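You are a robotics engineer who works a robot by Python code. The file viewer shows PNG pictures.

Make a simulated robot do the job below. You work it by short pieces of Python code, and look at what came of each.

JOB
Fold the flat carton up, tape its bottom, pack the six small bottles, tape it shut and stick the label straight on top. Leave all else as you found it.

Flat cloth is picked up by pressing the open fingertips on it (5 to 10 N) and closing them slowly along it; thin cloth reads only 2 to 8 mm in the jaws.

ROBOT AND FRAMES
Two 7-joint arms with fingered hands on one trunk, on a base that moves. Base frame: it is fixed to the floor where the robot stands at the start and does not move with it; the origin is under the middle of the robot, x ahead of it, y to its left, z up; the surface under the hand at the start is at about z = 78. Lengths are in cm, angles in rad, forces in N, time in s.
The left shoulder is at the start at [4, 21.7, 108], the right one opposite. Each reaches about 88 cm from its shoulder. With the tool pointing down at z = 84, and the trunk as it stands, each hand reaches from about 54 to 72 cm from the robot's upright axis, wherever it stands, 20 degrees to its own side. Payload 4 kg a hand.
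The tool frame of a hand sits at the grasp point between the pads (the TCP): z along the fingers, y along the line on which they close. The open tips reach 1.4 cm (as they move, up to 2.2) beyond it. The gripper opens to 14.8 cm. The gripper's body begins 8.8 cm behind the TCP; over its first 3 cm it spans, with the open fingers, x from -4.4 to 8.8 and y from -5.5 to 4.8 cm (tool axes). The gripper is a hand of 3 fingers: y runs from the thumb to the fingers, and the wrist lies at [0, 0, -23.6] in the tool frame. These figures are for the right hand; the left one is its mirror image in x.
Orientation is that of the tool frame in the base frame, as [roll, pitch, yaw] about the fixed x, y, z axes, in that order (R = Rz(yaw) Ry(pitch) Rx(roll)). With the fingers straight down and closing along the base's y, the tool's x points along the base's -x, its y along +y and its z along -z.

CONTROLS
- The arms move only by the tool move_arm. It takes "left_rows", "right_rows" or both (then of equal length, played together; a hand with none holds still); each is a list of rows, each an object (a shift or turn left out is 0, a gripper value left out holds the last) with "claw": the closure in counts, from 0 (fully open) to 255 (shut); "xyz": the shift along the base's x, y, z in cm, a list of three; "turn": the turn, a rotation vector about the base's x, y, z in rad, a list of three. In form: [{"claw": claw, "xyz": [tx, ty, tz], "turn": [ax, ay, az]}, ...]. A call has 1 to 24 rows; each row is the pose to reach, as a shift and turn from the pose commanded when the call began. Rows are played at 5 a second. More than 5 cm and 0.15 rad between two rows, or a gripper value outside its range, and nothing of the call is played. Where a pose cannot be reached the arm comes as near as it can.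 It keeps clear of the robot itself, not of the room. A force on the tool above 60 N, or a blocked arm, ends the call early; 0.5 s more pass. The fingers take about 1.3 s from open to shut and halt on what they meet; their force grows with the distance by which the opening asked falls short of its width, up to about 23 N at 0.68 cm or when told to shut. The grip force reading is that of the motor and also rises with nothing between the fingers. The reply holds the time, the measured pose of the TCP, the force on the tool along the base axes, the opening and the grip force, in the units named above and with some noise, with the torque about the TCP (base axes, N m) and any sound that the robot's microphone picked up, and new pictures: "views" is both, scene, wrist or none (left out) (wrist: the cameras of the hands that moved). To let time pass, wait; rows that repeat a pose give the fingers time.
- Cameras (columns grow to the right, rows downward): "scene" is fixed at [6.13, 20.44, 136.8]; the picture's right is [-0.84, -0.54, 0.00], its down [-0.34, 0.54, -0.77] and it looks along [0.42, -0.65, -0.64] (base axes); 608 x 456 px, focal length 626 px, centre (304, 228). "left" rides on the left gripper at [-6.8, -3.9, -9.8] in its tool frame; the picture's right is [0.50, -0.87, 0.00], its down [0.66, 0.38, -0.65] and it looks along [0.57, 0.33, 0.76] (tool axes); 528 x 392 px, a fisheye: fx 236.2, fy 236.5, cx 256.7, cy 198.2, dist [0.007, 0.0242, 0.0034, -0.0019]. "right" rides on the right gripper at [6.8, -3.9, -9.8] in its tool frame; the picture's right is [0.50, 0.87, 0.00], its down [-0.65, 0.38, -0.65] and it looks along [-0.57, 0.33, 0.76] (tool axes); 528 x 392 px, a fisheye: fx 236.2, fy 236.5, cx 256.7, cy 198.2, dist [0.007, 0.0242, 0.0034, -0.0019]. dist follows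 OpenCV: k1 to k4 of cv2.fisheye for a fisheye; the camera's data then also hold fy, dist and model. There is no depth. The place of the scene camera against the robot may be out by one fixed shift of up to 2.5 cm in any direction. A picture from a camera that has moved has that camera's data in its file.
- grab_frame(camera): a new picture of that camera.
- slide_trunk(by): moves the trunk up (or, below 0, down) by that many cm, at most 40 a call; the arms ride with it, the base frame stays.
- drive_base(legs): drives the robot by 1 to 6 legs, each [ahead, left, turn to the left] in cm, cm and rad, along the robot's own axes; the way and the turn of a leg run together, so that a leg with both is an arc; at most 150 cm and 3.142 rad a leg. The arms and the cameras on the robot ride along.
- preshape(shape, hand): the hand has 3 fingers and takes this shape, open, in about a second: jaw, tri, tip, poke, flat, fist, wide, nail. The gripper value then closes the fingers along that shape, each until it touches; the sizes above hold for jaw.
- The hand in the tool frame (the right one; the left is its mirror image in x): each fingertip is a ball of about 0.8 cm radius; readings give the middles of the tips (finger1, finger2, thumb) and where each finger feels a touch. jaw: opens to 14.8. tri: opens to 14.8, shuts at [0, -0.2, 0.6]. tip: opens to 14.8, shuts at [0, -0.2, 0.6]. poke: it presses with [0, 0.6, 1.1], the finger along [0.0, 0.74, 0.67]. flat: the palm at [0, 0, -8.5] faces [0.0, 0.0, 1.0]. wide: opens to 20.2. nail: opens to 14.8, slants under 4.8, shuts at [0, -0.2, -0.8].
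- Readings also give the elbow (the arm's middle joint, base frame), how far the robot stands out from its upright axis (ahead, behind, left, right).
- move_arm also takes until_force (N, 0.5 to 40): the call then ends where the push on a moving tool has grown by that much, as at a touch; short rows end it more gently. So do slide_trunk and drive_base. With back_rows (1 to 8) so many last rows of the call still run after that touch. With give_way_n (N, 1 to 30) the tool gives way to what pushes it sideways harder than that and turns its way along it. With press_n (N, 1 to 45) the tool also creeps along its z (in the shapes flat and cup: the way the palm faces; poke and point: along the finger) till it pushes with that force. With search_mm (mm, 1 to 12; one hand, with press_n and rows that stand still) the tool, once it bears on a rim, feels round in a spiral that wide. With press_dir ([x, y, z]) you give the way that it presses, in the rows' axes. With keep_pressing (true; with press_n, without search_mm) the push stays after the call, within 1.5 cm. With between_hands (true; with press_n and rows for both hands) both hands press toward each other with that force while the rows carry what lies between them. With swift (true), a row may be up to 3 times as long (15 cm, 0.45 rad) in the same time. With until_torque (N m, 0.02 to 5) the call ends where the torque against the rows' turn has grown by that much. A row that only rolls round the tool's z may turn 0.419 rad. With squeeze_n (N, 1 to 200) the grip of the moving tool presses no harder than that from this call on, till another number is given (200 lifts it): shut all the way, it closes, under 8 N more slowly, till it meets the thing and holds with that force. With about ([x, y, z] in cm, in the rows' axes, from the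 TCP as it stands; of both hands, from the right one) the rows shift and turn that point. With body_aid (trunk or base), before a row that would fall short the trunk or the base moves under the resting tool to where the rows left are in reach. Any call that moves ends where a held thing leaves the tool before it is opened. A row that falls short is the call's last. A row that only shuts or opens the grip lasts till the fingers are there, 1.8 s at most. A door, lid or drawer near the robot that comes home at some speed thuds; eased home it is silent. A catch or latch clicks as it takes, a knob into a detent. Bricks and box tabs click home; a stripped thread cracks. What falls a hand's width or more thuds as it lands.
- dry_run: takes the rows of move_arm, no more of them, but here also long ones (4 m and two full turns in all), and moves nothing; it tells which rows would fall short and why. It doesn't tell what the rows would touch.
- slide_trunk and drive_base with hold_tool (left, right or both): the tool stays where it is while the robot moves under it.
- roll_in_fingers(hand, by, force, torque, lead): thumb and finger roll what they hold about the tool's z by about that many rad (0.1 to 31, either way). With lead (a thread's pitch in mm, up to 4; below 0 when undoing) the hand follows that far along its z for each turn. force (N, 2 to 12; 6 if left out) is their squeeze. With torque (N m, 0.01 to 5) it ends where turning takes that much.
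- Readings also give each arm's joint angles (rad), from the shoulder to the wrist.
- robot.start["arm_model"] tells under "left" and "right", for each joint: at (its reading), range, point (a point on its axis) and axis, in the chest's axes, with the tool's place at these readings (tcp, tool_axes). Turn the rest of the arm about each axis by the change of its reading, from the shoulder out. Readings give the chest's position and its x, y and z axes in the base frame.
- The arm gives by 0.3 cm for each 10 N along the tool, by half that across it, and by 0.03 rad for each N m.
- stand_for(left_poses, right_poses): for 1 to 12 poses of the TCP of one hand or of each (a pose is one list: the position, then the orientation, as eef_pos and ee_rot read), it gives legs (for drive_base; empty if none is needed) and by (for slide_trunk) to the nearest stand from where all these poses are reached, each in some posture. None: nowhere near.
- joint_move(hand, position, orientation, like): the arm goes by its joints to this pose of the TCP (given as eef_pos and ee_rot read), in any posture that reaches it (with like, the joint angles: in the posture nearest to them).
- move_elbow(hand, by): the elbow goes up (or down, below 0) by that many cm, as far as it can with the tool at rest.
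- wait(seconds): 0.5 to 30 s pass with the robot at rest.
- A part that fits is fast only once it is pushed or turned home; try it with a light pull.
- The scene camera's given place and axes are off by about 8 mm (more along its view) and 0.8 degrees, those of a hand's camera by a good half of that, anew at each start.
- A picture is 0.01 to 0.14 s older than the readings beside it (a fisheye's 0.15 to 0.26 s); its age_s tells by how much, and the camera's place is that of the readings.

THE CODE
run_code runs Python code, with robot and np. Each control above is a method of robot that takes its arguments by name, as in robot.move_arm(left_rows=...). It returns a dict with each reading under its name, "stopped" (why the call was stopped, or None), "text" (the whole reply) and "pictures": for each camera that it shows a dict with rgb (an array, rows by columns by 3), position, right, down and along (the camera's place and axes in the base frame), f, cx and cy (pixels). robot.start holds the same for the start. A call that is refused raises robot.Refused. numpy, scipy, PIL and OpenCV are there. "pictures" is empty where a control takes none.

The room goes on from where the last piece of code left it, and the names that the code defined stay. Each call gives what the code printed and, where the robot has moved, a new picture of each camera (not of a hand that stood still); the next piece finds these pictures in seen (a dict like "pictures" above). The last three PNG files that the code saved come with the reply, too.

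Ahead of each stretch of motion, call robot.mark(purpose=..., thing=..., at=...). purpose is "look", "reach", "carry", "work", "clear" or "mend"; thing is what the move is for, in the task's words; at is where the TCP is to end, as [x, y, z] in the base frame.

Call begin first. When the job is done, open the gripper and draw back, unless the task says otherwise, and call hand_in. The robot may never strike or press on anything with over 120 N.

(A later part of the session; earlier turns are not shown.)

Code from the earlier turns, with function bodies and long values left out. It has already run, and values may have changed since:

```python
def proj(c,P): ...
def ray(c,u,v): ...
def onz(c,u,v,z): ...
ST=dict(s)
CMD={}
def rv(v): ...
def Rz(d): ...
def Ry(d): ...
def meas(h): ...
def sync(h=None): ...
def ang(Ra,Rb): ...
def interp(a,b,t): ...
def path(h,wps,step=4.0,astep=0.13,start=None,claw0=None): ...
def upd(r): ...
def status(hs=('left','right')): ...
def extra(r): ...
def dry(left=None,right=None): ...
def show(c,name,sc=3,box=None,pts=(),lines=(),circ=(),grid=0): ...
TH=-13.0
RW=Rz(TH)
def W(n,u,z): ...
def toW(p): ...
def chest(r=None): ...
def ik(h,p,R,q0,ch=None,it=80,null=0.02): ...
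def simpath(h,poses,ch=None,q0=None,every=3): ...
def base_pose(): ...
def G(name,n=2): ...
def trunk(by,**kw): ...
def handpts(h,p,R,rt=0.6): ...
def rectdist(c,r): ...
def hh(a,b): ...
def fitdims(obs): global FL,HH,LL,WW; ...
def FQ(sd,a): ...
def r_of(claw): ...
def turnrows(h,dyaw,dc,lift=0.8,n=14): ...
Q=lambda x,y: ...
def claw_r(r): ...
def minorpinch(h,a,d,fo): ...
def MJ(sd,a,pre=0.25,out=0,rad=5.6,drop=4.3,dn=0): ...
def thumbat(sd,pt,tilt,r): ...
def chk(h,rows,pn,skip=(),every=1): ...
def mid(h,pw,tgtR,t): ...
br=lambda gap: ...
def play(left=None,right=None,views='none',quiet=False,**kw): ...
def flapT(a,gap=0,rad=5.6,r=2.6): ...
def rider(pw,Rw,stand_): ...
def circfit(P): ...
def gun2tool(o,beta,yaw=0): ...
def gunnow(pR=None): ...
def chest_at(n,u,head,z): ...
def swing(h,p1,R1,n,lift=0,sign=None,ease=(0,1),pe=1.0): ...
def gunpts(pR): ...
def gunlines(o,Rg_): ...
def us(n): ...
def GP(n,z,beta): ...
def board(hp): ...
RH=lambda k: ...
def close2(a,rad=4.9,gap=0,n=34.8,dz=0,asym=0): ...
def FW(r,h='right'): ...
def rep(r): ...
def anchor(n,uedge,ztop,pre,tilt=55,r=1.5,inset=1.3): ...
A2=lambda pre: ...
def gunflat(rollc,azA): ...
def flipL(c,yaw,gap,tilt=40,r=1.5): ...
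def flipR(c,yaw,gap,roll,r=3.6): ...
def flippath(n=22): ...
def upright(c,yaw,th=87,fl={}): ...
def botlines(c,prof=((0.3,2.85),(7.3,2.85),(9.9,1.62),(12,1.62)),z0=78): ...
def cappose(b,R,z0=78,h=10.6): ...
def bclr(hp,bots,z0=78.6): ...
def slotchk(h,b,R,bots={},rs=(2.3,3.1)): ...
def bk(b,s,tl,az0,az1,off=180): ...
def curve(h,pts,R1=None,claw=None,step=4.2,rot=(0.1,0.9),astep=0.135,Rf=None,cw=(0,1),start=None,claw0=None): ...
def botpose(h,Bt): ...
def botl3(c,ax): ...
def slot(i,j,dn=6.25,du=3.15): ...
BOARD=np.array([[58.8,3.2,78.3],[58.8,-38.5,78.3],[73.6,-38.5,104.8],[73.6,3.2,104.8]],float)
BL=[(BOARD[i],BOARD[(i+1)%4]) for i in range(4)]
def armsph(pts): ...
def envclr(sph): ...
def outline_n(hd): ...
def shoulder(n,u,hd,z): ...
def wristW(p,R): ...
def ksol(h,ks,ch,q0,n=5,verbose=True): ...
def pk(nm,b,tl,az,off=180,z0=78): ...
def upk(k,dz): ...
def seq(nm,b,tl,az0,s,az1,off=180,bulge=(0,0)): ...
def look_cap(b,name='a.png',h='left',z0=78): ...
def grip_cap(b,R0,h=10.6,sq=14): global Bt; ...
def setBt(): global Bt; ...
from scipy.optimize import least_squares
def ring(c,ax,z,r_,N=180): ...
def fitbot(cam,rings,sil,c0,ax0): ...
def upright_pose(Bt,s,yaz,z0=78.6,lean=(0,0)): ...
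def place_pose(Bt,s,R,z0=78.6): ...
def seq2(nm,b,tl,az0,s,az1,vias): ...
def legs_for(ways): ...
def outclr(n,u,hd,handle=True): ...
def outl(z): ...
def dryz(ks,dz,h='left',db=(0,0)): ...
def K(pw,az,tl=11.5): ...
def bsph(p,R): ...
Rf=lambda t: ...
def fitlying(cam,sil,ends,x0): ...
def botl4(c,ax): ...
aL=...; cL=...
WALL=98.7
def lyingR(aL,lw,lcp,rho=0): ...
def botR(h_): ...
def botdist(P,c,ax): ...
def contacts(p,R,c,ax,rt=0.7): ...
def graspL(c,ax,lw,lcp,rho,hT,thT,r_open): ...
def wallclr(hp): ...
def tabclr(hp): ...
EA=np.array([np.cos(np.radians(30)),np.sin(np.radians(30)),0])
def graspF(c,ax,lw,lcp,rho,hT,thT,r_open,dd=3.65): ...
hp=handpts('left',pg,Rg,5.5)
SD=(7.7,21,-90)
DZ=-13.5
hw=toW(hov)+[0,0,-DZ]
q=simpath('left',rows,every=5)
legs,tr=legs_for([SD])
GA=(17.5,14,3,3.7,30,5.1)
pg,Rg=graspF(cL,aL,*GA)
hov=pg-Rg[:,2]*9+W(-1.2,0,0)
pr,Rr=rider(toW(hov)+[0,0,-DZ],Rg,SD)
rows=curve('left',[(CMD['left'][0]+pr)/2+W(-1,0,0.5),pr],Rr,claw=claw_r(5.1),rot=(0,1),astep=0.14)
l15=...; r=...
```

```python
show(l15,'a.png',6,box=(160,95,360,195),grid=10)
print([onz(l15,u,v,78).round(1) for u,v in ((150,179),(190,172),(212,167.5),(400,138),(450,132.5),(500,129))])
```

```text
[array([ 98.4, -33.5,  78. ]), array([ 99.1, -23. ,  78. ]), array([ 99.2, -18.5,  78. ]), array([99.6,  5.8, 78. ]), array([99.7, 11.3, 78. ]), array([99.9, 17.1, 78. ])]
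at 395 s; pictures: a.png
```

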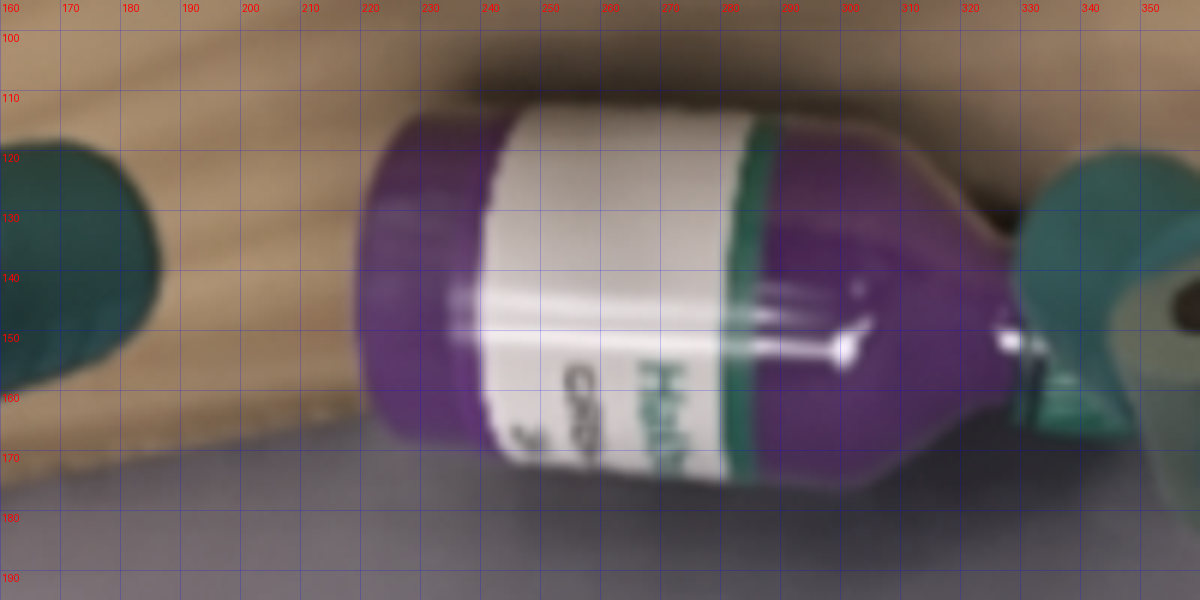

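```python
cL,aL=fitlying(l15,[(248,112.2),(270,112.5),(298,114.2),(246,172),(270,174.3),(298,176.5)],[(0.1,2.7,(219.3,145)),(0.1,2.7,(222,124)),(0.1,2.7,(221,162)),(9.8,1.57,(329,166))],[93.3,-10,1.2])
print(cL,aL,np.degrees(np.arctan2(aL[1],aL[0])),'cap edge n',(cL+aL*11.7)[0]+1.57*aL[1],'shoulder n',(cL+aL*7.5)[0]+2.8*aL[1])
WALL=99.35
show(l15,'a.png',6,box=(160,95,360,195),lines=botl4(cL,aL))
for GA in ((17.5,14,3,3.8,28,5.1),(17,14,3,3.9,26,5.0)):
    pg,Rg=graspF(cL,aL,*GA); hp=handpts('left',pg,Rg,GA[5]); print(toW(pg),wallclr(hp),tabclr(hp),contacts(pg,Rg,cL,aL),ang(Rg,CMD['left'][1]))
    q,ep,er,pts=ik('left',pg,Rg,ST['left_joint angles'],None,100,null=0); print(q,toW(pts[3]),[round(float(rectdist(c,BOARD)-r),1) for c,r,nm in armsph(pts)])
dry(left=path('left',[(pg,Rg)]))
```

```text
[1.  1.3 1.2 1.7 1.6 1.1 0.3 0.6 1.5 2.2]
[ 93.38 -10.37  80.8 ] [0.36 0.93 0.  ] 68.71714626450743 cap edge n 99.09360828282882 shoulder n 98.71523808071495
[93.24 -5.81 81.48] [(0.6, 'fa1'), (0.6, 'fa2')] (0.2, 'th2') {'fa': (4.9, 3.8, 28, 82.5), 'fb': (3.2, 1.5, 176, 81.0), 'th': (4.25, 7.7, -157, 79.5)} 0.012072695104123093
[ 2.31  1.73 -2.31  0.84 -1.88  1.33  1.95] [ 66.3   18.23 105.68] [30.6, 25.8, 21.2, 16.9, 13.2, 10.5, 9.0, 11.5, 8.3, 5.4, 3.4, 3.1, 4.5, 7.2, 10.4, 8.9]
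[93.41 -5.77 81.44] [(0.5, 'fa1'), (0.5, 'fa1')] (0.2, 'th2') {'fa': (4.8, 3.9, 26, 82.3), 'fb': (3.45, 1.3, 176, 81.0), 'th': (4.3, 7.9, -155, 79.4)} 0.01251914702867571
[ 2.31  1.71 -2.35  0.81 -1.84  1.32  1.93] [ 66.35  17.72 106.02] [30.6, 25.7, 21.1, 16.7, 12.9, 10.1, 8.6, 11.1, 7.9, 5.1, 3.2, 3.0, 4.7, 7.5, 10.7, 9.2]
every row is in reach
left fingertips at the last pose, as now bent (base frame): [[85.1, -28.5, 81.0], [93.7, -29.7, 82.3], [90.8, -22.1, 79.1]]
at 395 s; pictures: scene, a.png
```

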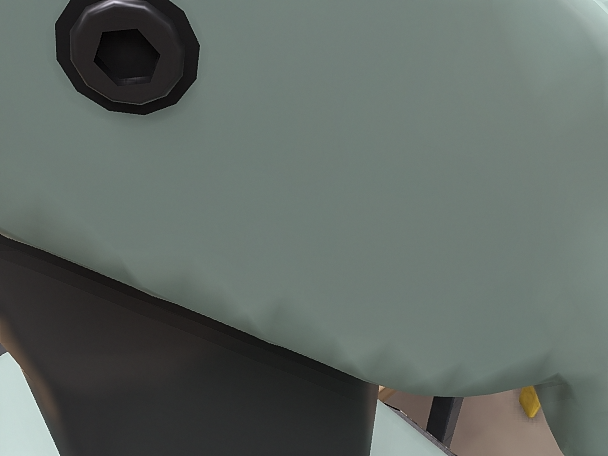

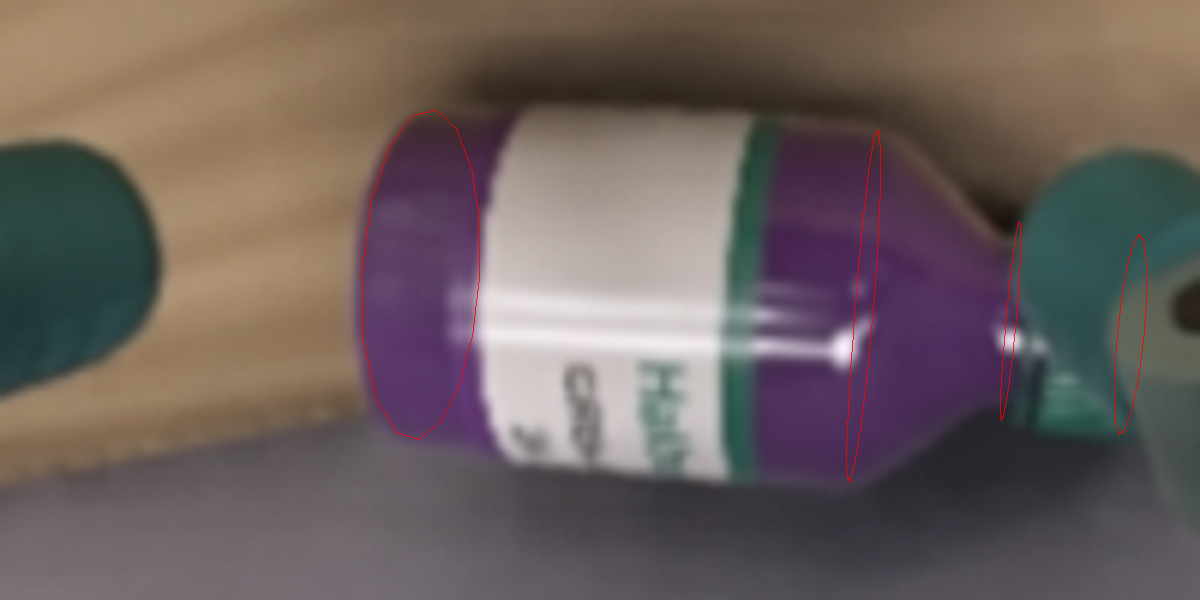

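```python
cL=cL+[0,0,0.08]
GA=(17.5,14,3,3.8,28,5.2,3.72); pg,Rg=graspF(cL,aL,*GA); print(toW(pg),wallclr(handpts('left',pg,Rg,5.2)),tabclr(handpts('left',pg,Rg,5.2)))
r=play(left=path('left',[(pg-Rg[:,2]*3.2,Rg,claw_r(5.2))],step=2.2)); print(toW(meas('left')[0]-CMD['left'][0]),toW(ST['left_elbow']))
lc=G('left',4); l16=lc
def tipsW(h='left'):
    p,R=meas(h); return [toW(p+R@np.array(t)) for t in ST[h+'_fingertips']]
pm,Rm_=meas('left'); tp=tipsW(); d=toW(pg-pm)
show(lc,'a.png',4,box=(120,60,400,270),lines=botl4(cL,aL)+[([WALL,-30,78],[WALL,30,78])],circ=[(t,0.85) for t in tp]+[(t+d,0.85) for t in tp],grid=20)
```

```text
[93.21 -5.79 81.56] [(0.6, 'fa1'), (0.6, 'fa2')] (0.3, 'th2')
   > left joints allow a turn about the tool's z of: [4.887, -1.047]
left p [ 89.24 -25.42  84.54] z [ 0.1  -0.36 -0.93] y [-0.18 -0.92  0.34] F [-0.2, -0.1, 0.4] T [-0.02, -0.01, -0.02] gap 8.82 gf 0.1 q [2.166, 1.77, -2.032, 0.915, -2.023, 1.463, 1.929] err 0.06 0.003
[0.05 0.04 0.02] [ 65.8   19.96 105.94]
at 396 s; pictures: scene, left, a.png
```

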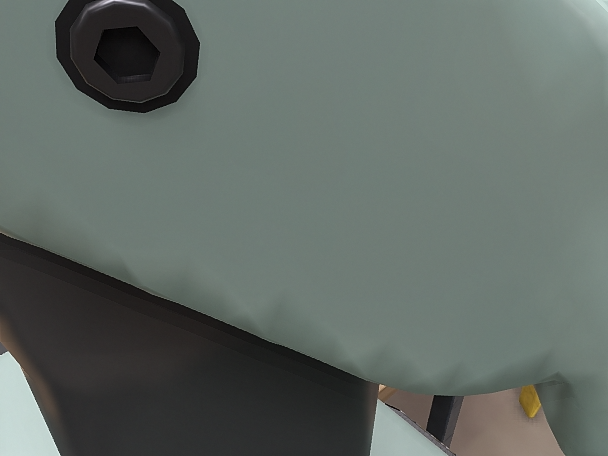

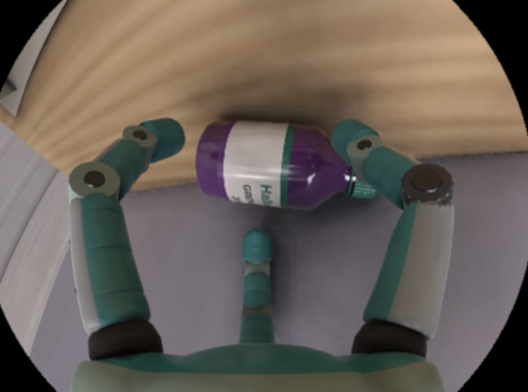

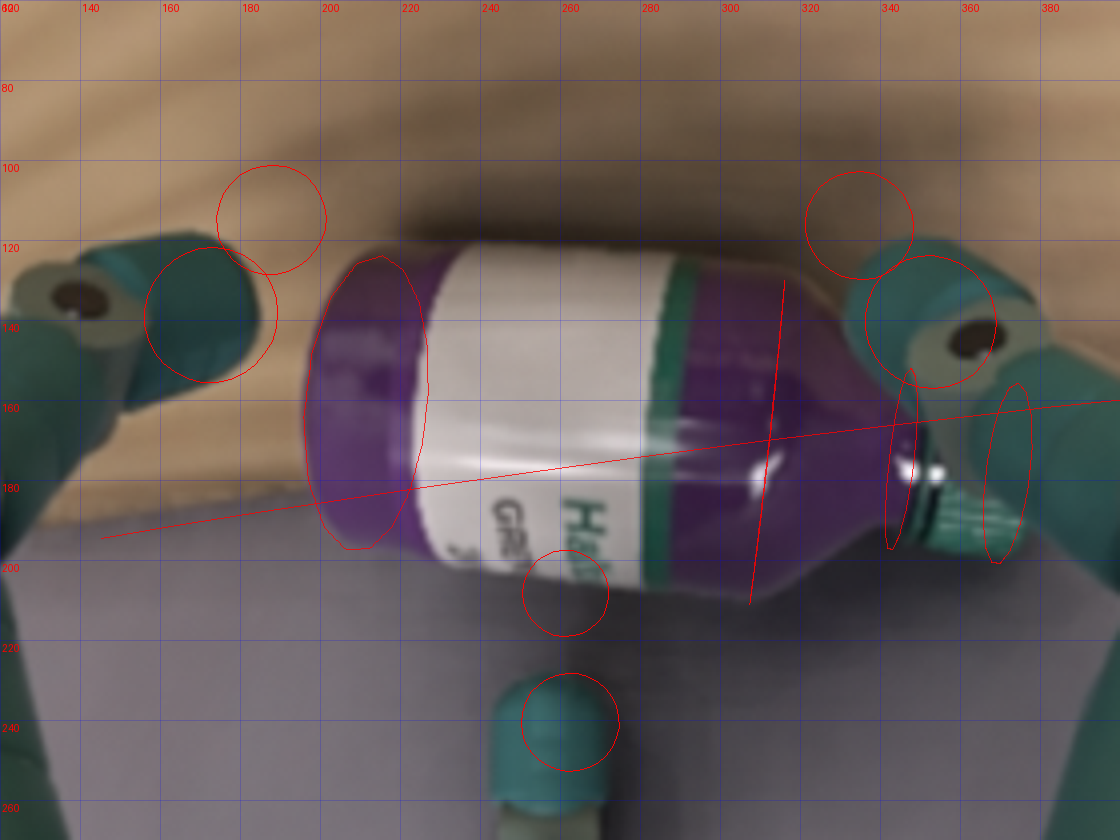

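```python
pg2=pg+W(*(aL*0.2))+W(-0.1,0,0)
r=play(left=path('left',[(pg2,Rg)],step=0.6),until_force=4); print(toW(meas('left')[0]-pg2),toW(ST['left_elbow']))
lc=G('left',4); tp=tipsW(); print(tp)
show(lc,'a.png',4,box=(120,60,400,290),lines=botl4(cL,aL)+[([WALL,-30,78],[WALL,30,78])],grid=20)
```

```text
> left_touch: [-, [6.13, 3.22, -1.06], -]
   > left joints allow a turn about the tool's z of: [4.887, -1.047]
   > stopped in row 6 (left hand): the force on the tool changed by as much as was asked; the commanded pose now lies on the row's line, as far along as the tool got
STOPPED stopped in row 6 (left hand): the force on the tool changed by as much as was asked; the commanded pose now lies on the row's line, as far along as the tool got 
left p [ 89.51 -26.23  81.91] z [ 0.1  -0.37 -0.92] y [-0.19 -0.92  0.34] F [-4.6, 0.3, -0.4] T [0.0, -0.1, -0.14] gap 8.69 gf 0.0 q [2.201, 1.733, -2.218, 0.852, -1.854, 1.323, 1.939] err 0.00 0.000
[-0.07  0.18  0.35] [ 66.1   18.91 106.08]
[array([88.86, -8.44, 81.47]), array([97.43, -7.72, 82.96]), array([93.15, -0.71, 79.53])]
at 398 s; pictures: scene, left, a.png
```

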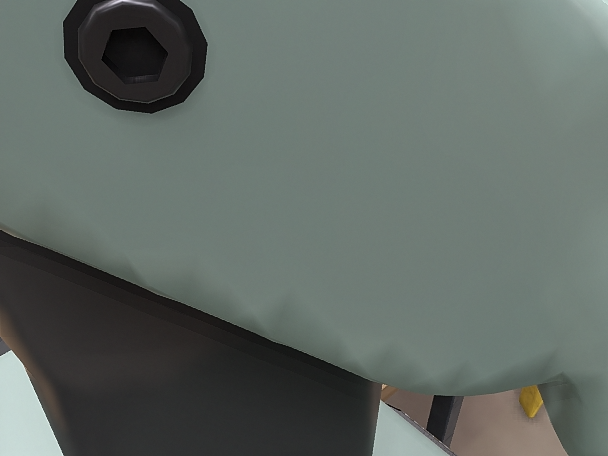

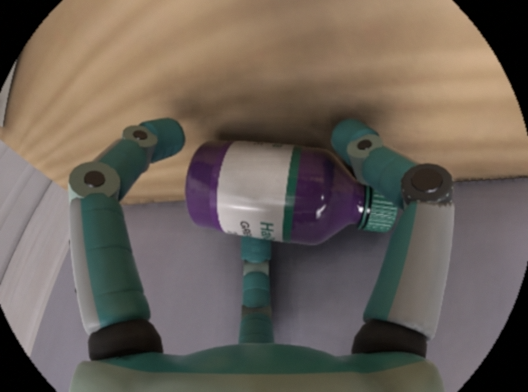

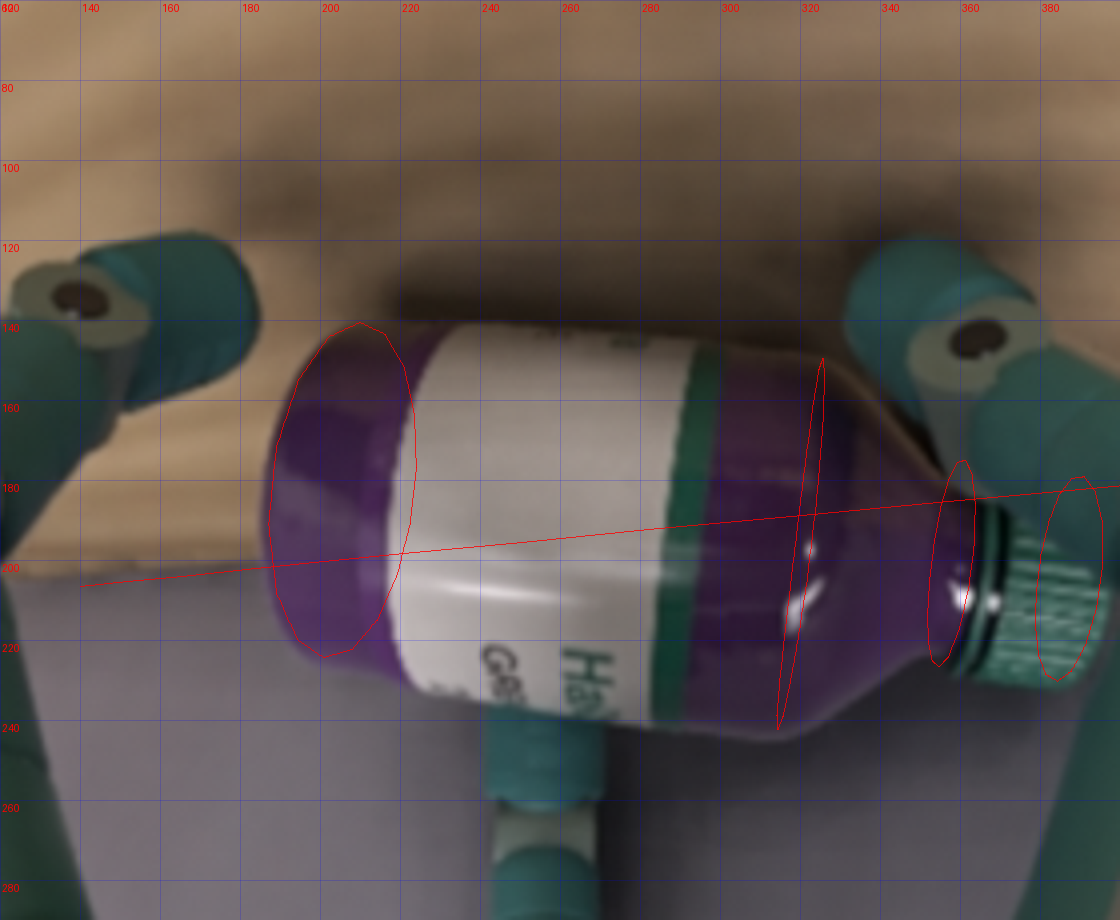

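```python
pm,Rm_=meas('left'); print(toW(pm+Rm_@np.array([6.13,3.22,-1.06])))
pg3=pg2+W(-0.25,0,-0.05)
r=play(left=[(pg3+W(-0.05,0,0.25),Rg,claw_r(4.85)),(pg3,Rg,claw_r(4.85)),(pg3,Rg,255),(pg3,Rg,255),(pg3,Rg,255)],squeeze_n=16)
print(ST['left_fingertips']); lc=G('left',4); tp=tipsW(); print(tp)
show(lc,'a.png',4,box=(120,60,400,290),lines=botl4(cL,aL)+[([WALL,-30,78],[WALL,30,78])],grid=20)
```

```text
[99.02 -7.57 85.  ]
   > left_mean force: [0.27, 0.04, 0.06]
   > left_touch: [[-2.06, 1.55, 1.1], [3.82, 2.14, 0.75], [0.33, -3.75, 0.57]]
   > right_mean force: [0.11, 0.13, -0.04]
   > left joints allow a turn about the tool's z of: [4.887, -1.047]
left p [ 89.18 -26.4   81.41] z [ 0.1  -0.36 -0.93] y [-0.18 -0.92  0.34] F [-0.4, 0.9, -0.1] T [0.03, 0.05, -0.02] gap 6.63 gf 16.1 q [2.199, 1.731, -2.236, 0.857, -1.841, 1.311, 1.96] err 0.15 0.006
[[-2.48, 1.25, 0.36], [4.16, 2.38, 0.59], [0.05, -4.07, 0.44]]
[array([90.5 , -7.19, 81.11]), array([97.11, -7.7 , 82.34]), array([92.82, -1.98, 79.62])]
at 401 s; pictures: scene, left, a.png
```

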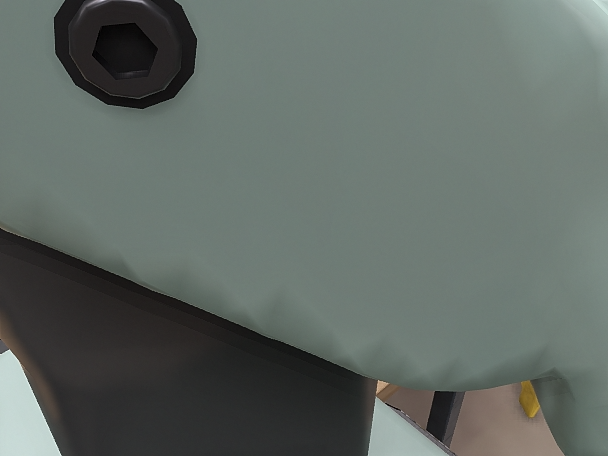

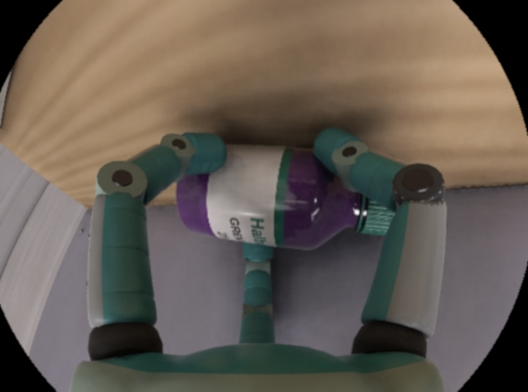

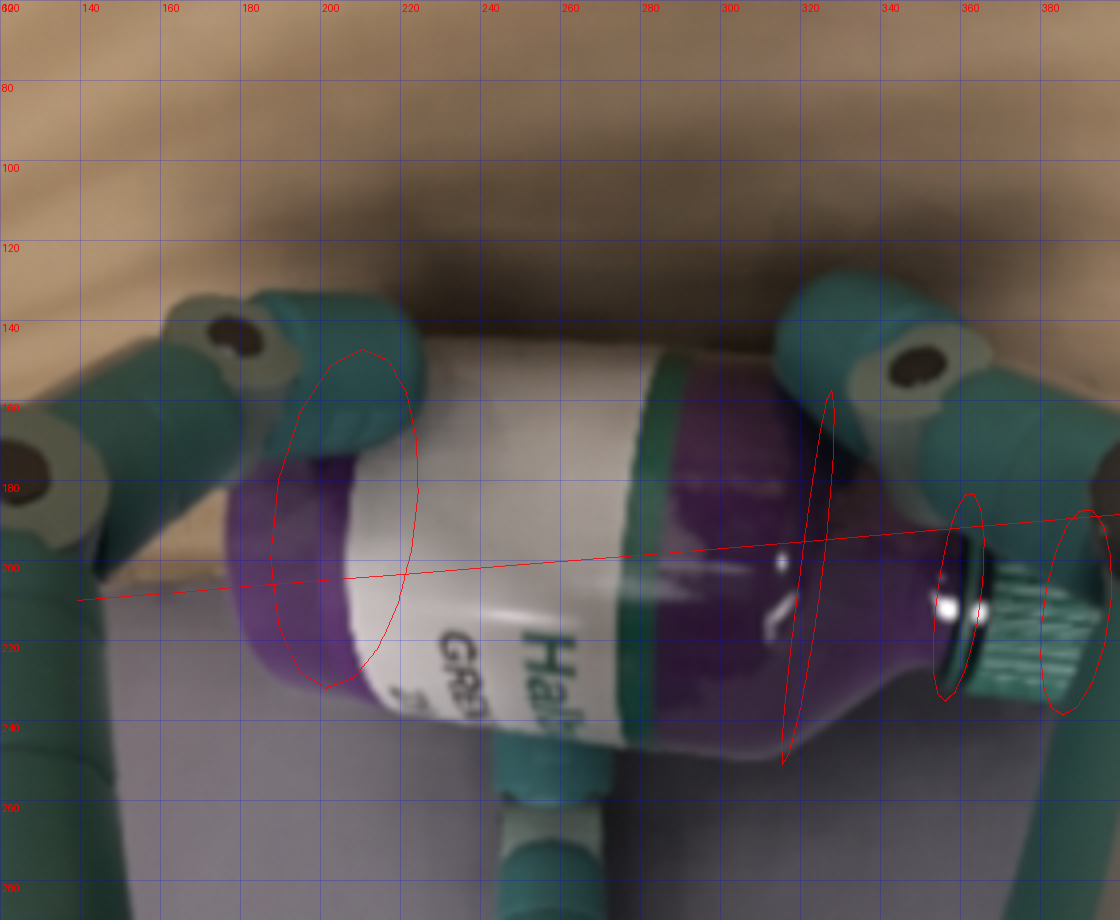

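```python
pt=pg3+W(-1.6,1.2,1.8)
r=play(left=path('left',[(pt,Rg)],step=0.9)+[(pt,Rg,255)]*3,squeeze_n=16)
print(ST['left_fingertips']); lc=G('left',4); l17=lc
show(lc,'a.png',4,box=(120,60,420,290),grid=20)
```

```text
> left_mean force: [-0.18, 0.64, -2.36]
   > left_touch: [[-2.06, 1.93, 1.21], [3.91, 2.13, 0.72], [0.27, -3.62, 0.45]]
   > right_mean force: [-0.23, -0.07, 0.17]
   > left joints allow a turn about the tool's z of: [5.061, -1.047]
left p [ 88.01 -24.8   83.41] z [ 0.1  -0.36 -0.93] y [-0.18 -0.92  0.34] F [1.0, 0.8, -2.6] T [-0.03, 0.05, 0.0] gap 6.7 gf 16.1 q [2.107, 1.82, -1.995, 1.033, -2.039, 1.436, 2.014] err 0.11 0.005
[[-2.5, 1.49, 0.41], [4.45, 2.28, 0.58], [-0.01, -4.07, 0.51]]
at 403 s; pictures: scene, left, a.png
```

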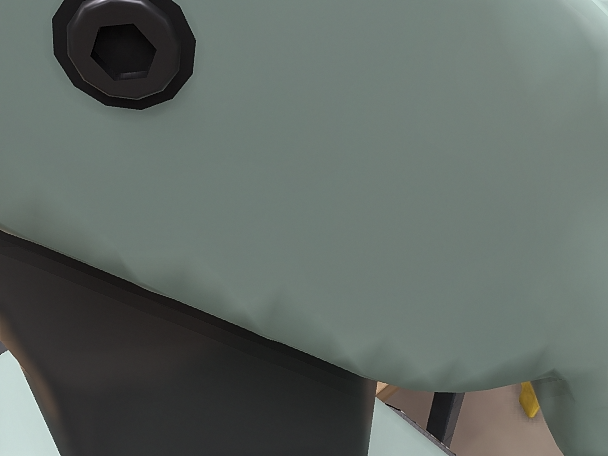

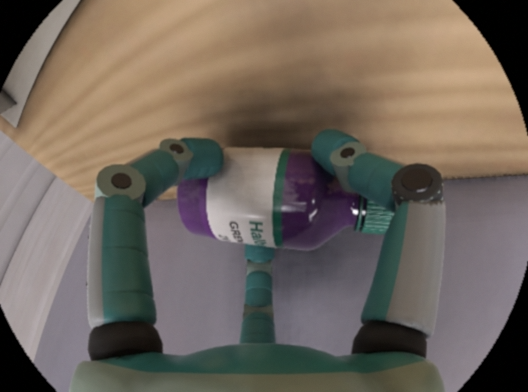

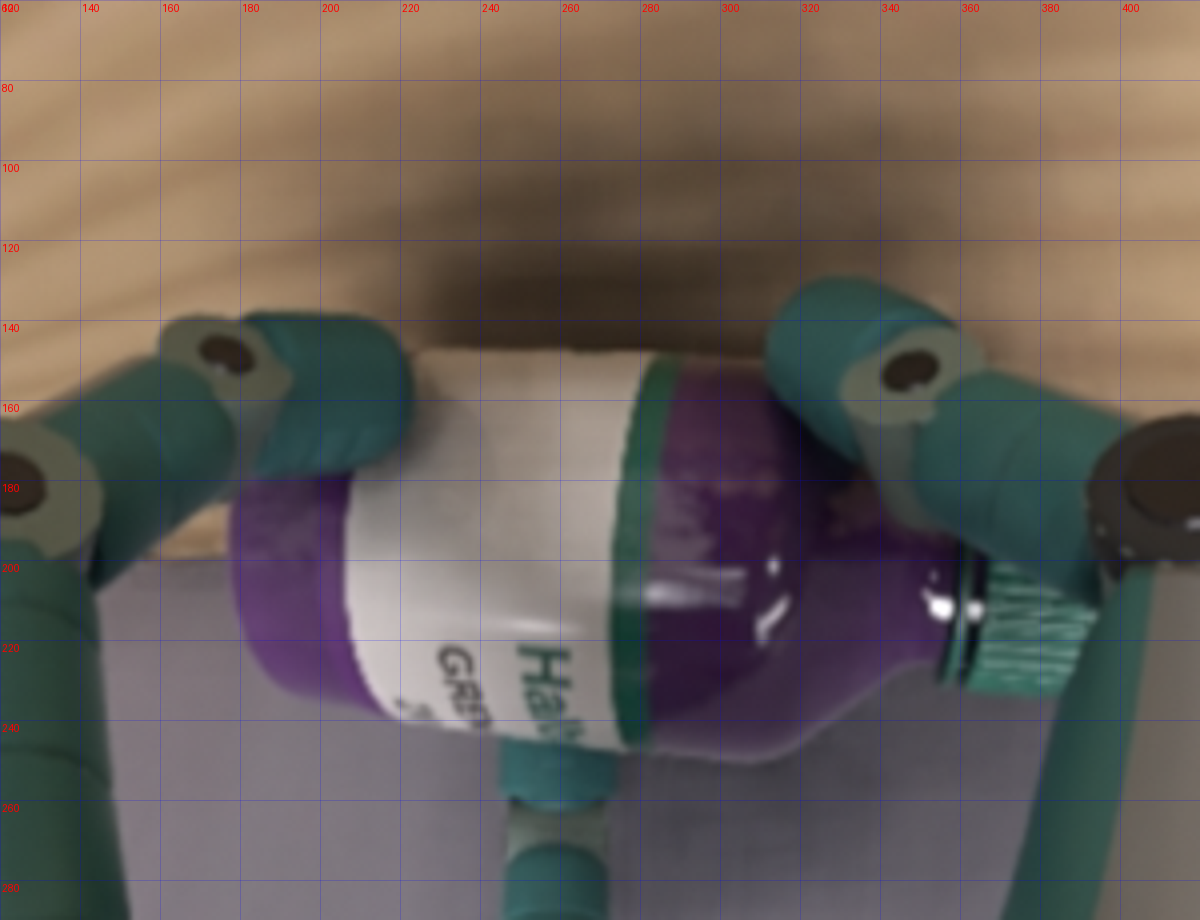

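```python
def fit3(cam,sil,ends,c0,ax0,Rb=2.9):
    def mk(x): ax=ax0+x[3]*np.cross(ax0,[0,0,1])+x[4]*np.array([0,0,1.]); return x[:3],ax/np.linalg.norm(ax)
    def rg(c,ax,z,r_):
        a=np.cross(ax,[0,0,1]); a/=np.linalg.norm(a); b=np.cross(ax,a); t=np.linspace(0,2*np.pi,1440)[:,None]; return c+ax*z+r_*(a*np.cos(t)+b*np.sin(t))
    def res(x):
        c,ax=mk(x); o=[]
        for p,rr in sil:
            d=ray(cam,*p); nrm=np.cross(d,ax); nrm/=np.linalg.norm(nrm); o.append((abs((c-cam['position'])@nrm)-rr)*16)
        for z,r_,p in ends: o.append(np.linalg.norm(proj(cam,rg(c,ax,z,r_))-p,axis=1).min())
        return np.array(o)
    o=least_squares(res,np.r_[c0,0,0],jac='3-point',x_scale=[1,1,1,.1,.1]); print(o.fun.round(1)); return mk(o.x)
c3,a3=fit3(l17,[((230,147),2.9),((275,147.5),2.9),((305,149.5),2.85),((225,241),2.9),((270,247),2.9),((305,250.5),2.85),((372,233.5),1.6)],[(0.1,2.75,(177,197)),(0.1,2.75,(181,220)),(9.85,1.57,(355,228))],cL+[-1.9,0.9,1.9],aL)
pm,Rm_=meas('left'); Bt=(Rm_.T@(RW@c3-pm)+0.28*np.array([0.5,-0.87,0]),Rm_.T@(RW@a3)); print(c3,a3,Bt)
show(l17,'a.png',4,box=(120,60,420,290),lines=botl4(c3,a3))
def standR(psi,tilt_b=0):
    a=Bt[1]; z=np.array([0,0,1.])-a*a[2]; z/=np.linalg.norm(z); A=np.stack([z,np.cross(a,z),a],1)
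    return RW@Rz(psi)@Ry(tilt_b)@A.T
for tb in (0,6,10):
    R=standR(-15,tb); p=W(58,16,78+2.8*np.sin(np.radians(tb)))-R@Bt[0]
    print(tb,toW(p).round(1),toW(R[:,2]).round(2),'wrist',wristW(p,R).round(1),[sorted((round(float(c[2]-r-78),1),nm) for c,r,nm in handpts('left',p,R,rt))[:1] for rt in (3.0,4.2,5.0,5.5)])
```

```text
[ 0.7  0.4  0.1  0.7  0.2  0.4 -0.1  0.7  0.   0.5]
[91.72 -9.53 83.07] [0.26 0.97 0.01] (array([-0.01,  4.5 ,  2.08]), array([ 0.35, -0.9 , -0.28]))
0 [57.6 17.8 82.6] [ 0.93 -0.25 -0.28] wrist [35.7 23.6 89.1] [[(0.9, 'fb0')], [(0.4, 'fb1')], [(-0.2, 'fb2')], [(-0.6, 'fb2')]]
6 [58.1 17.6 83. ] [ 0.9  -0.24 -0.38] wrist [37.  23.3 91.8] [[(1.6, 'fb1')], [(0.8, 'fb2')], [(0.2, 'fb2')], [(-0.2, 'fb2')]]
10 [58.4 17.6 83.2] [ 0.87 -0.23 -0.44] wrist [37.9 23.1 93.5] [[(1.9, 'fb2')], [(1.0, 'fb2')], [(0.5, 'fb2')], [(0.1, 'fb2')]]
at 403 s; pictures: a.png
```

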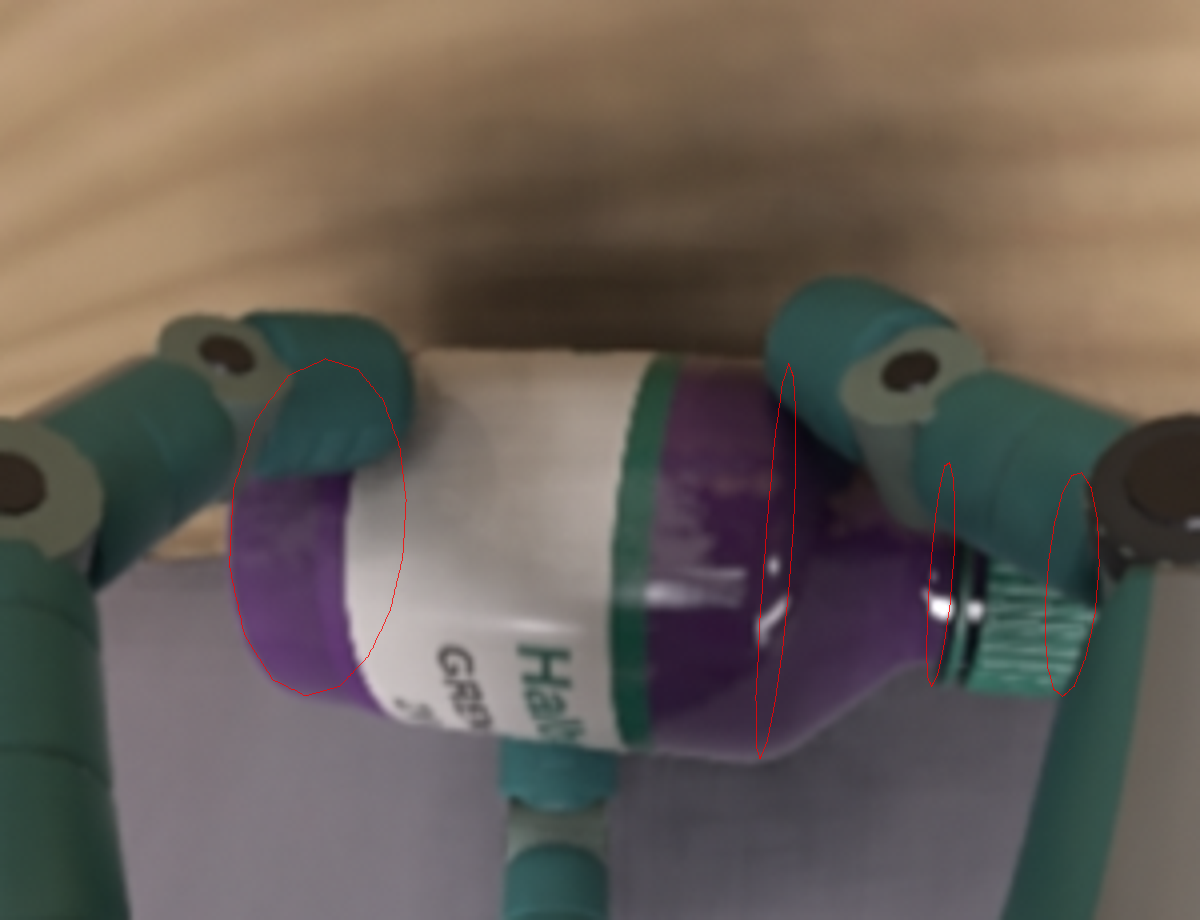

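```python
RU=standR(-15,3); SPOT=np.array([66,19]); pu=W(SPOT[0],SPOT[1],78+2.8*np.sin(np.radians(3)))-RU@Bt[0]
R_now=CMD['left'][1]; print('total turn',np.degrees(ang(R_now,RU)))
Rm1=interp((pu,R_now),(pu,RU),0.55)[1]
rows=curve('left',[W(87,2,85.5),W(82,9.5,87),W(77,13.5,87.5)],Rm1,rot=(0.15,1),step=3.0)
DISP=[(np.array([n,u,82.]),4.0,'disp') for n in (86,90,93) for u in (21,26)]+[(np.array([82,u,85.]),0.7,'label') for u in (21,23.5,26)]
def bsph(p,R): return [(toW(p+R@(Bt[0]+Bt[1]*z)),r_,'bottle') for z,r_ in ((1.5,3.1),(4,3),(6.5,3),(10.5,1.9))]
def chkrows(rows,ch,q,ev=2):
    for i,(p,R,c) in enumerate(rows):
        q,ep,er,pts=ik('left',p,R,q,ch,100,null=0.005); S=handpts('left',p,R,4.3)+bsph(p,R)
        if i%ev==0 or i==len(rows)-1: print(i,toW(p).round(0),q,'%.1f'%ep,'elb',toW(pts[3]).round(0),envclr(armsph(pts))[0],envclr(S)[0],hh(S,DISP)[0],tabclr(S)[0],tabclr(armsph(pts))[0])
    return q
q=chkrows(rows,chest(),ST['left_joint angles']); dry(left=rows)
SE=(-1,0,-20)
legs,tr=legs_for([(2.5,15,-72),SE]); print(legs,[outclr(*x) for x in tr])
for x in tr[1::2]:
    q,ep,er,pts=ik('left',rows[-1][0],rows[-1][1],q,chest_at(*x,109.5),100,null=0.005); print(np.round(x,0),q,'%.1f'%ep,toW(pts[3]).round(0),envclr(armsph(pts))[0])
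rows2=curve('left',[(rows[-1][0]+pu)/2+[0,0,1.5],pu+[0,0,1.5]],RU,rot=(0,0.9),start=rows[-1][:2],step=3)
q=chkrows(rows2+[(pu,RU,255)],chest_at(*SE,109.5),q)
```

```text
total turn 109.35168933752317
0 [90. -3. 84.] [ 2.05  1.89 -1.89  1.17 -2.12  1.49  2.05] 0.0 elb [ 65.  24. 105.] 4.9 3.7 12.3 2.6 19.1
2 [88.  1. 85.] [ 1.89  2.02 -1.74  1.46 -2.27  1.54  2.07] 0.0 elb [ 64.  29. 105.] 2.5 3.5 9.5 3.6 19.3
4 [85.  5. 86.] [ 1.75  2.14 -1.68  1.74 -2.41  1.54  2.08] 0.0 elb [ 62.  34. 106.] 0.8 1.8 7.0 4.1 20.7
6 [82.  9. 87.] [ 1.62  2.27 -1.66  1.99 -2.56  1.5   2.09] 0.0 elb [ 60.  38. 108.] 3.3 3.8 4.6 4.4 22.5
8 [79. 12. 87.] [ 1.51  2.38 -1.71  2.23 -2.77  1.47  2.15] 0.0 elb [ 57.  41. 111.] 7.9 6.2 4.3 4.4 21.1
9 [77. 13. 88.] [ 1.27  2.4  -1.75  2.35 -2.84  1.35  2.38] 1.3 elb [ 57.  41. 116.] 10.3 6.7 4.4 4.4 20.1
every row is in reach
left fingertips at the last pose, as now bent (base frame): [[76.4, -3.4, 85.3], [78.7, -8.9, 88.9], [81.1, -1.6, 88.6]]
[[5.144650698433758, -6.091531263538067, 0.31447013580481986], [8.652713205240754, -13.3924888671548, 0.9075712110370514]] [(1.8, 6.1), (1.9, 6.1), (2.1, 6.0), (2.2, 5.9), (2.4, 5.8), (2.5, 5.7), (2.6, 5.6), (2.7, 5.5), (2.8, 5.3), (2.9, 5.2), (3.0, 5.2), (3.0, 5.2), (3.0, 5.2), (3.1, 5.1), (3.1, 5.1), (3.1, 5.1), (3.1, 5.0), (3.1, 4.8), (3.1, 4.5), (3.1, 4.1)]
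[  7.  20. -86.] [ 1.28  2.33 -1.72  2.3  -2.84  1.33  2.34] 0.6 [ 56.  41. 116.] 10.3
[  5.  19. -83.] [ 1.29  2.26 -1.69  2.26 -2.84  1.33  2.3 ] 0.2 [ 55.  41. 115.] 10.3
[  4.  18. -79.] [ 1.28  2.19 -1.66  2.23 -2.83  1.32  2.27] 0.0 [ 54.  41. 114.] 10.3
[  3.  16. -76.] [ 1.28  2.12 -1.63  2.19 -2.81  1.3   2.24] 0.0 [ 53.  41. 114.] 10.3
[  2.  15. -72.] [ 1.27  2.05 -1.6   2.15 -2.79  1.29  2.2 ] 0.0 [ 53.  41. 114.] 10.3
[  1.  12. -62.] [ 1.24  1.81 -1.5   2.04 -2.76  1.31  2.1 ] 0.0 [ 51.  41. 112.] 10.3
[ -1.   9. -51.] [ 1.25  1.58 -1.42  1.92 -2.74  1.33  1.97] 0.0 [ 49.  41. 109.] 10.3
[ -1.   6. -41.] [ 1.28  1.36 -1.38  1.8  -2.72  1.33  1.83] 0.0 [ 47.  40. 107.] 10.3
[ -1.   3. -30.] [ 1.32  1.14 -1.39  1.67 -2.69  1.31  1.72] 0.0 [ 45.  39. 106.] 10.3
[ -1.   0. -20.] [ 1.36  0.93 -1.41  1.53 -2.64  1.25  1.63] 0.0 [ 42.  37. 105.] 10.3
0 [76. 14. 87.] [ 1.35  0.99 -1.45  1.65 -2.74  1.22  1.66] 0.0 elb [ 41.  39. 105.] 12.1 7.2 4.8 4.1 18.8
2 [73. 16. 87.] [ 1.58  1.09 -1.9   1.85 -2.84  1.07  1.93] 2.4 elb [ 39.  42. 109.] 15.7 7.5 6.5 3.2 15.9
4 [70. 18. 86.] [ 1.5   1.21 -1.89  2.05 -2.84  1.12  1.9 ] 8.7 elb [ 36.  45. 108.] 19.8 9.1 8.6 2.2 13.6
6 [67. 20. 85.] [ 0.99  1.33 -1.41  2.21 -2.84  1.13  1.7 ] 13.6 elb [ 32.  48. 104.] 24.2 11.3 11.0 0.8 11.6
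8 [66. 21. 83.] [ 0.06  0.44  0.28  2.05 -2.84  1.1   0.12] 3.1 elb [21. 33. 77.] 23.5 12.2 12.1 -1.5 -8.4
at 403 s; pictures: scene
```

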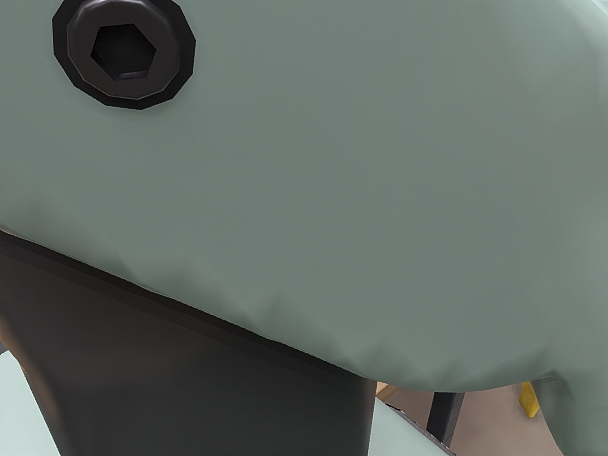

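```python
SPOT=np.array([60,16]); PSI=-62; RU=standR(PSI,3); pu=W(SPOT[0],SPOT[1],78+2.8*np.sin(np.radians(3)))-RU@Bt[0]
Ry1=Rz(-12)@R_now
rows=curve('left',[W(88,2.5,85.3),W(82.5,9,87),W(76,12.5,87.5)],Ry1,rot=(0.3,1),step=3.0)
q=chkrows(rows,chest(),ST['left_joint angles']); dry(left=rows)
for x in tr[3::4]:
    q,ep,er,pts=ik('left',rows[-1][0],rows[-1][1],q,chest_at(*x,109.5),100,null=0.005); print(np.round(x,0),q,'%.1f'%ep,toW(pts[3]).round(0),envclr(armsph(pts))[0])
def swingR(R0,R1,sign=None,ease=(0,1)):
    z0,z1=R0[:,2],R1[:,2]; ax=np.cross(z0,z1); s=np.linalg.norm(ax); an=np.arctan2(s,z0@z1); ax=ax/s
    D=(rv(ax*an)@R0).T@R1; ro=np.arctan2(D[1,0],D[0,0])
    if sign and ro*sign<0: ro+=sign*2*np.pi
    print('tilt %.0f roll %.0f'%(np.degrees(an),np.degrees(ro)))
    return lambda t:rv(ax*an*np.clip((t-ease[0])/(ease[1]-ease[0]),0,1))@R0@rv([0,0,ro*t])
rows2=curve('left',[W(69,17,88),W(63,18,86.5),pu+[0,0,1.5]],Rf=swingR(rows[-1][1],RU),rot=(0,1),start=rows[-1][:2],step=3)
print(len(rows2)); q=chkrows(rows2+[(pu,RU,255)],chest_at(*SE,109.5),q)
```

```text
0 [90. -2. 84.] [ 2.05  1.9  -1.88  1.16 -2.12  1.5   2.03] 0.0 elb [ 65.  25. 105.] 5.3 3.4 11.7 2.5 19.0
2 [88.  3. 85.] [ 1.94  2.04 -1.73  1.35 -2.17  1.58  2.03] 0.0 elb [ 64.  30. 104.] 6.1 5.8 7.7 3.8 18.5
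4 [85.  7. 86.] [ 1.86  2.17 -1.63  1.51 -2.15  1.63  1.96] 0.0 elb [ 62.  35. 104.] 7.8 8.4 4.4 5.0 18.6
6 [81. 10. 87.] [ 1.81  2.31 -1.57  1.69 -2.11  1.66  1.92] 0.0 elb [ 59.  39. 104.] 9.9 8.9 2.0 5.7 18.8
8 [76. 12. 87.] [ 1.78  2.43 -1.55  1.87 -2.08  1.67  1.91] 0.0 elb [ 56.  42. 104.] 11.9 8.4 2.3 6.0 18.7
every row is in reach
left fingertips at the last pose, as now bent (base frame): [[74.1, -5.5, 87.3], [80.2, -8.5, 88.5], [78.4, -1.6, 85.7]]
[  5.  19. -83.] [ 1.79  2.26 -1.59  1.77 -2.05  1.65  1.87] 0.0 [ 55.  41. 105.] 11.9
[  3.  16. -76.] [ 1.81  2.1  -1.64  1.68 -2.02  1.62  1.83] 0.0 [ 54.  41. 106.] 11.9
[  1.  12. -62.] [ 1.87  1.75 -1.8   1.5  -1.91  1.53  1.78] 0.0 [ 52.  39. 108.] 11.9
[ -1.   6. -41.] [ 1.8   1.21 -1.94  1.17 -1.58  1.36  1.62] 0.0 [ 49.  35. 112.] 11.9
[ -1.   0. -20.] [ 1.66  0.64 -1.89  0.64 -1.42  1.49  1.24] 0.0 [ 46.  27. 111.] 11.9
tilt 49 roll 125
18
0 [75. 13. 88.] [ 1.66  0.73 -1.85  0.79 -1.42  1.41  1.2 ] 0.0 elb [ 45.  30. 111.] 13.4 8.6 2.4 6.3 24.5
2 [74. 14. 88.] [ 1.64  0.88 -1.78  1.   -1.41  1.29  1.05] 0.0 elb [ 43.  35. 111.] 16.4 7.8 3.1 6.5 23.7
4 [72. 16. 88.] [ 1.6   1.   -1.71  1.16 -1.39  1.18  0.86] 0.0 elb [ 41.  39. 110.] 19.5 7.6 4.4 6.6 22.6
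6 [70. 16. 88.] [ 1.53  1.11 -1.64  1.3  -1.35  1.07  0.65] 0.0 elb [ 39.  42. 109.] 22.3 7.9 6.3 6.3 21.3
8 [69. 17. 88.] [ 1.45  1.21 -1.57  1.42 -1.28  0.95  0.4 ] 0.0 elb [ 36.  45. 108.] 24.7 8.5 8.4 5.8 19.7
10 [67. 18. 88.] [ 1.34  1.29 -1.5   1.52 -1.17  0.82  0.12] 0.0 elb [ 34.  47. 107.] 26.9 9.2 10.3 5.1 17.8
12 [65. 18. 87.] [ 1.2   1.36 -1.43  1.61 -1.    0.68 -0.22] 0.0 elb [ 32.  49. 106.] 28.6 9.8 12.4 4.1 15.4
14 [63. 18. 86.] [ 1.02  1.4  -1.33  1.67 -0.75  0.55 -0.66] 0.0 elb [ 30.  50. 105.] 29.7 10.1 14.8 2.9 12.8
16 [62. 18. 85.] [ 0.78  1.41 -1.17  1.7  -0.42  0.47 -1.23] 0.0 elb [ 29.  50. 104.] 30.0 9.8 15.8 1.0 9.3
18 [61. 17. 83.] [ 0.6   1.37 -1.05  1.67 -0.24  0.47 -1.59] 0.0 elb [ 29.  50. 102.] 29.7 9.6 16.0 -1.5 6.0
at 403 s; pictures: scene
```

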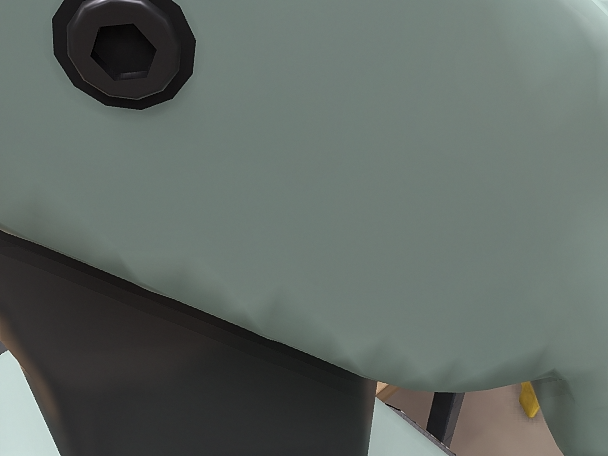

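```python
rows=curve('left',[W(87.5,2,85.8),W(81.5,7.5,88),W(75.5,11.5,88.3)],R_now,step=2.8)
q=chkrows(rows,chest(),ST['left_joint angles']); t=dry(left=rows)
robot.mark(purpose='mend',thing='sixth small bottle: bring it out and stand it up',at=pu.tolist())
if 'every row' in t['text']:
    r=play(left=rows,squeeze_n=16); print(ST['left_fingertips'])
    lc=G('left',3); c_,ax_=botpose('left',Bt); show(lc,'a.png',2.4,lines=botl4(c_,ax_)); l18=lc
```

```text
0 [90. -2. 84.] [ 2.05  1.9  -1.88  1.16 -2.12  1.5   2.04] 0.0 elb [ 65.  25. 105.] 5.2 3.5 11.9 2.7 19.1
2 [88.  2. 86.] [ 1.94  2.04 -1.72  1.38 -2.18  1.59  2.06] 0.0 elb [ 64.  30. 104.] 5.5 6.3 8.4 4.3 18.6
4 [84.  6. 87.] [ 1.86  2.17 -1.61  1.58 -2.2   1.66  2.11] 0.0 elb [ 62.  34. 104.] 6.1 6.4 5.6 5.9 18.7
6 [80.  9. 88.] [ 1.82  2.3  -1.56  1.78 -2.2   1.69  2.16] 0.0 elb [ 59.  38. 104.] 7.9 6.7 3.7 6.7 18.7
8 [75. 11. 88.] [ 1.8   2.43 -1.53  1.97 -2.19  1.7   2.21] 0.0 elb [ 56.  42. 104.] 10.6 6.2 3.5 6.8 18.4
every row is in reach
left fingertips at the last pose, as now bent (base frame): [[73.6, -6.9, 88.1], [80.2, -8.6, 89.3], [77.0, -2.2, 86.5]]
   > left_touch: [[-2.06, 2.12, 1.29], [3.82, 2.0, 0.71], [0.22, -3.68, 0.51]]
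   > left joints allow a turn about the tool's z of: [5.411, -1.222]
left p [76.27 -5.59 88.28] z [ 0.1  -0.36 -0.93] y [-0.18 -0.92  0.34] F [0.8, -0.1, -2.0] T [0.02, 0.06, 0.0] gap 6.62 gf 16.1 q [1.868, 2.428, -1.534, 1.946, -2.253, 1.784, 2.147] err 0.22 0.004
[[-2.5, 1.76, 0.37], [4.19, 2.18, 0.45], [-0.01, -4.14, 0.5]]
at 406 s; pictures: scene, left, a.png
```

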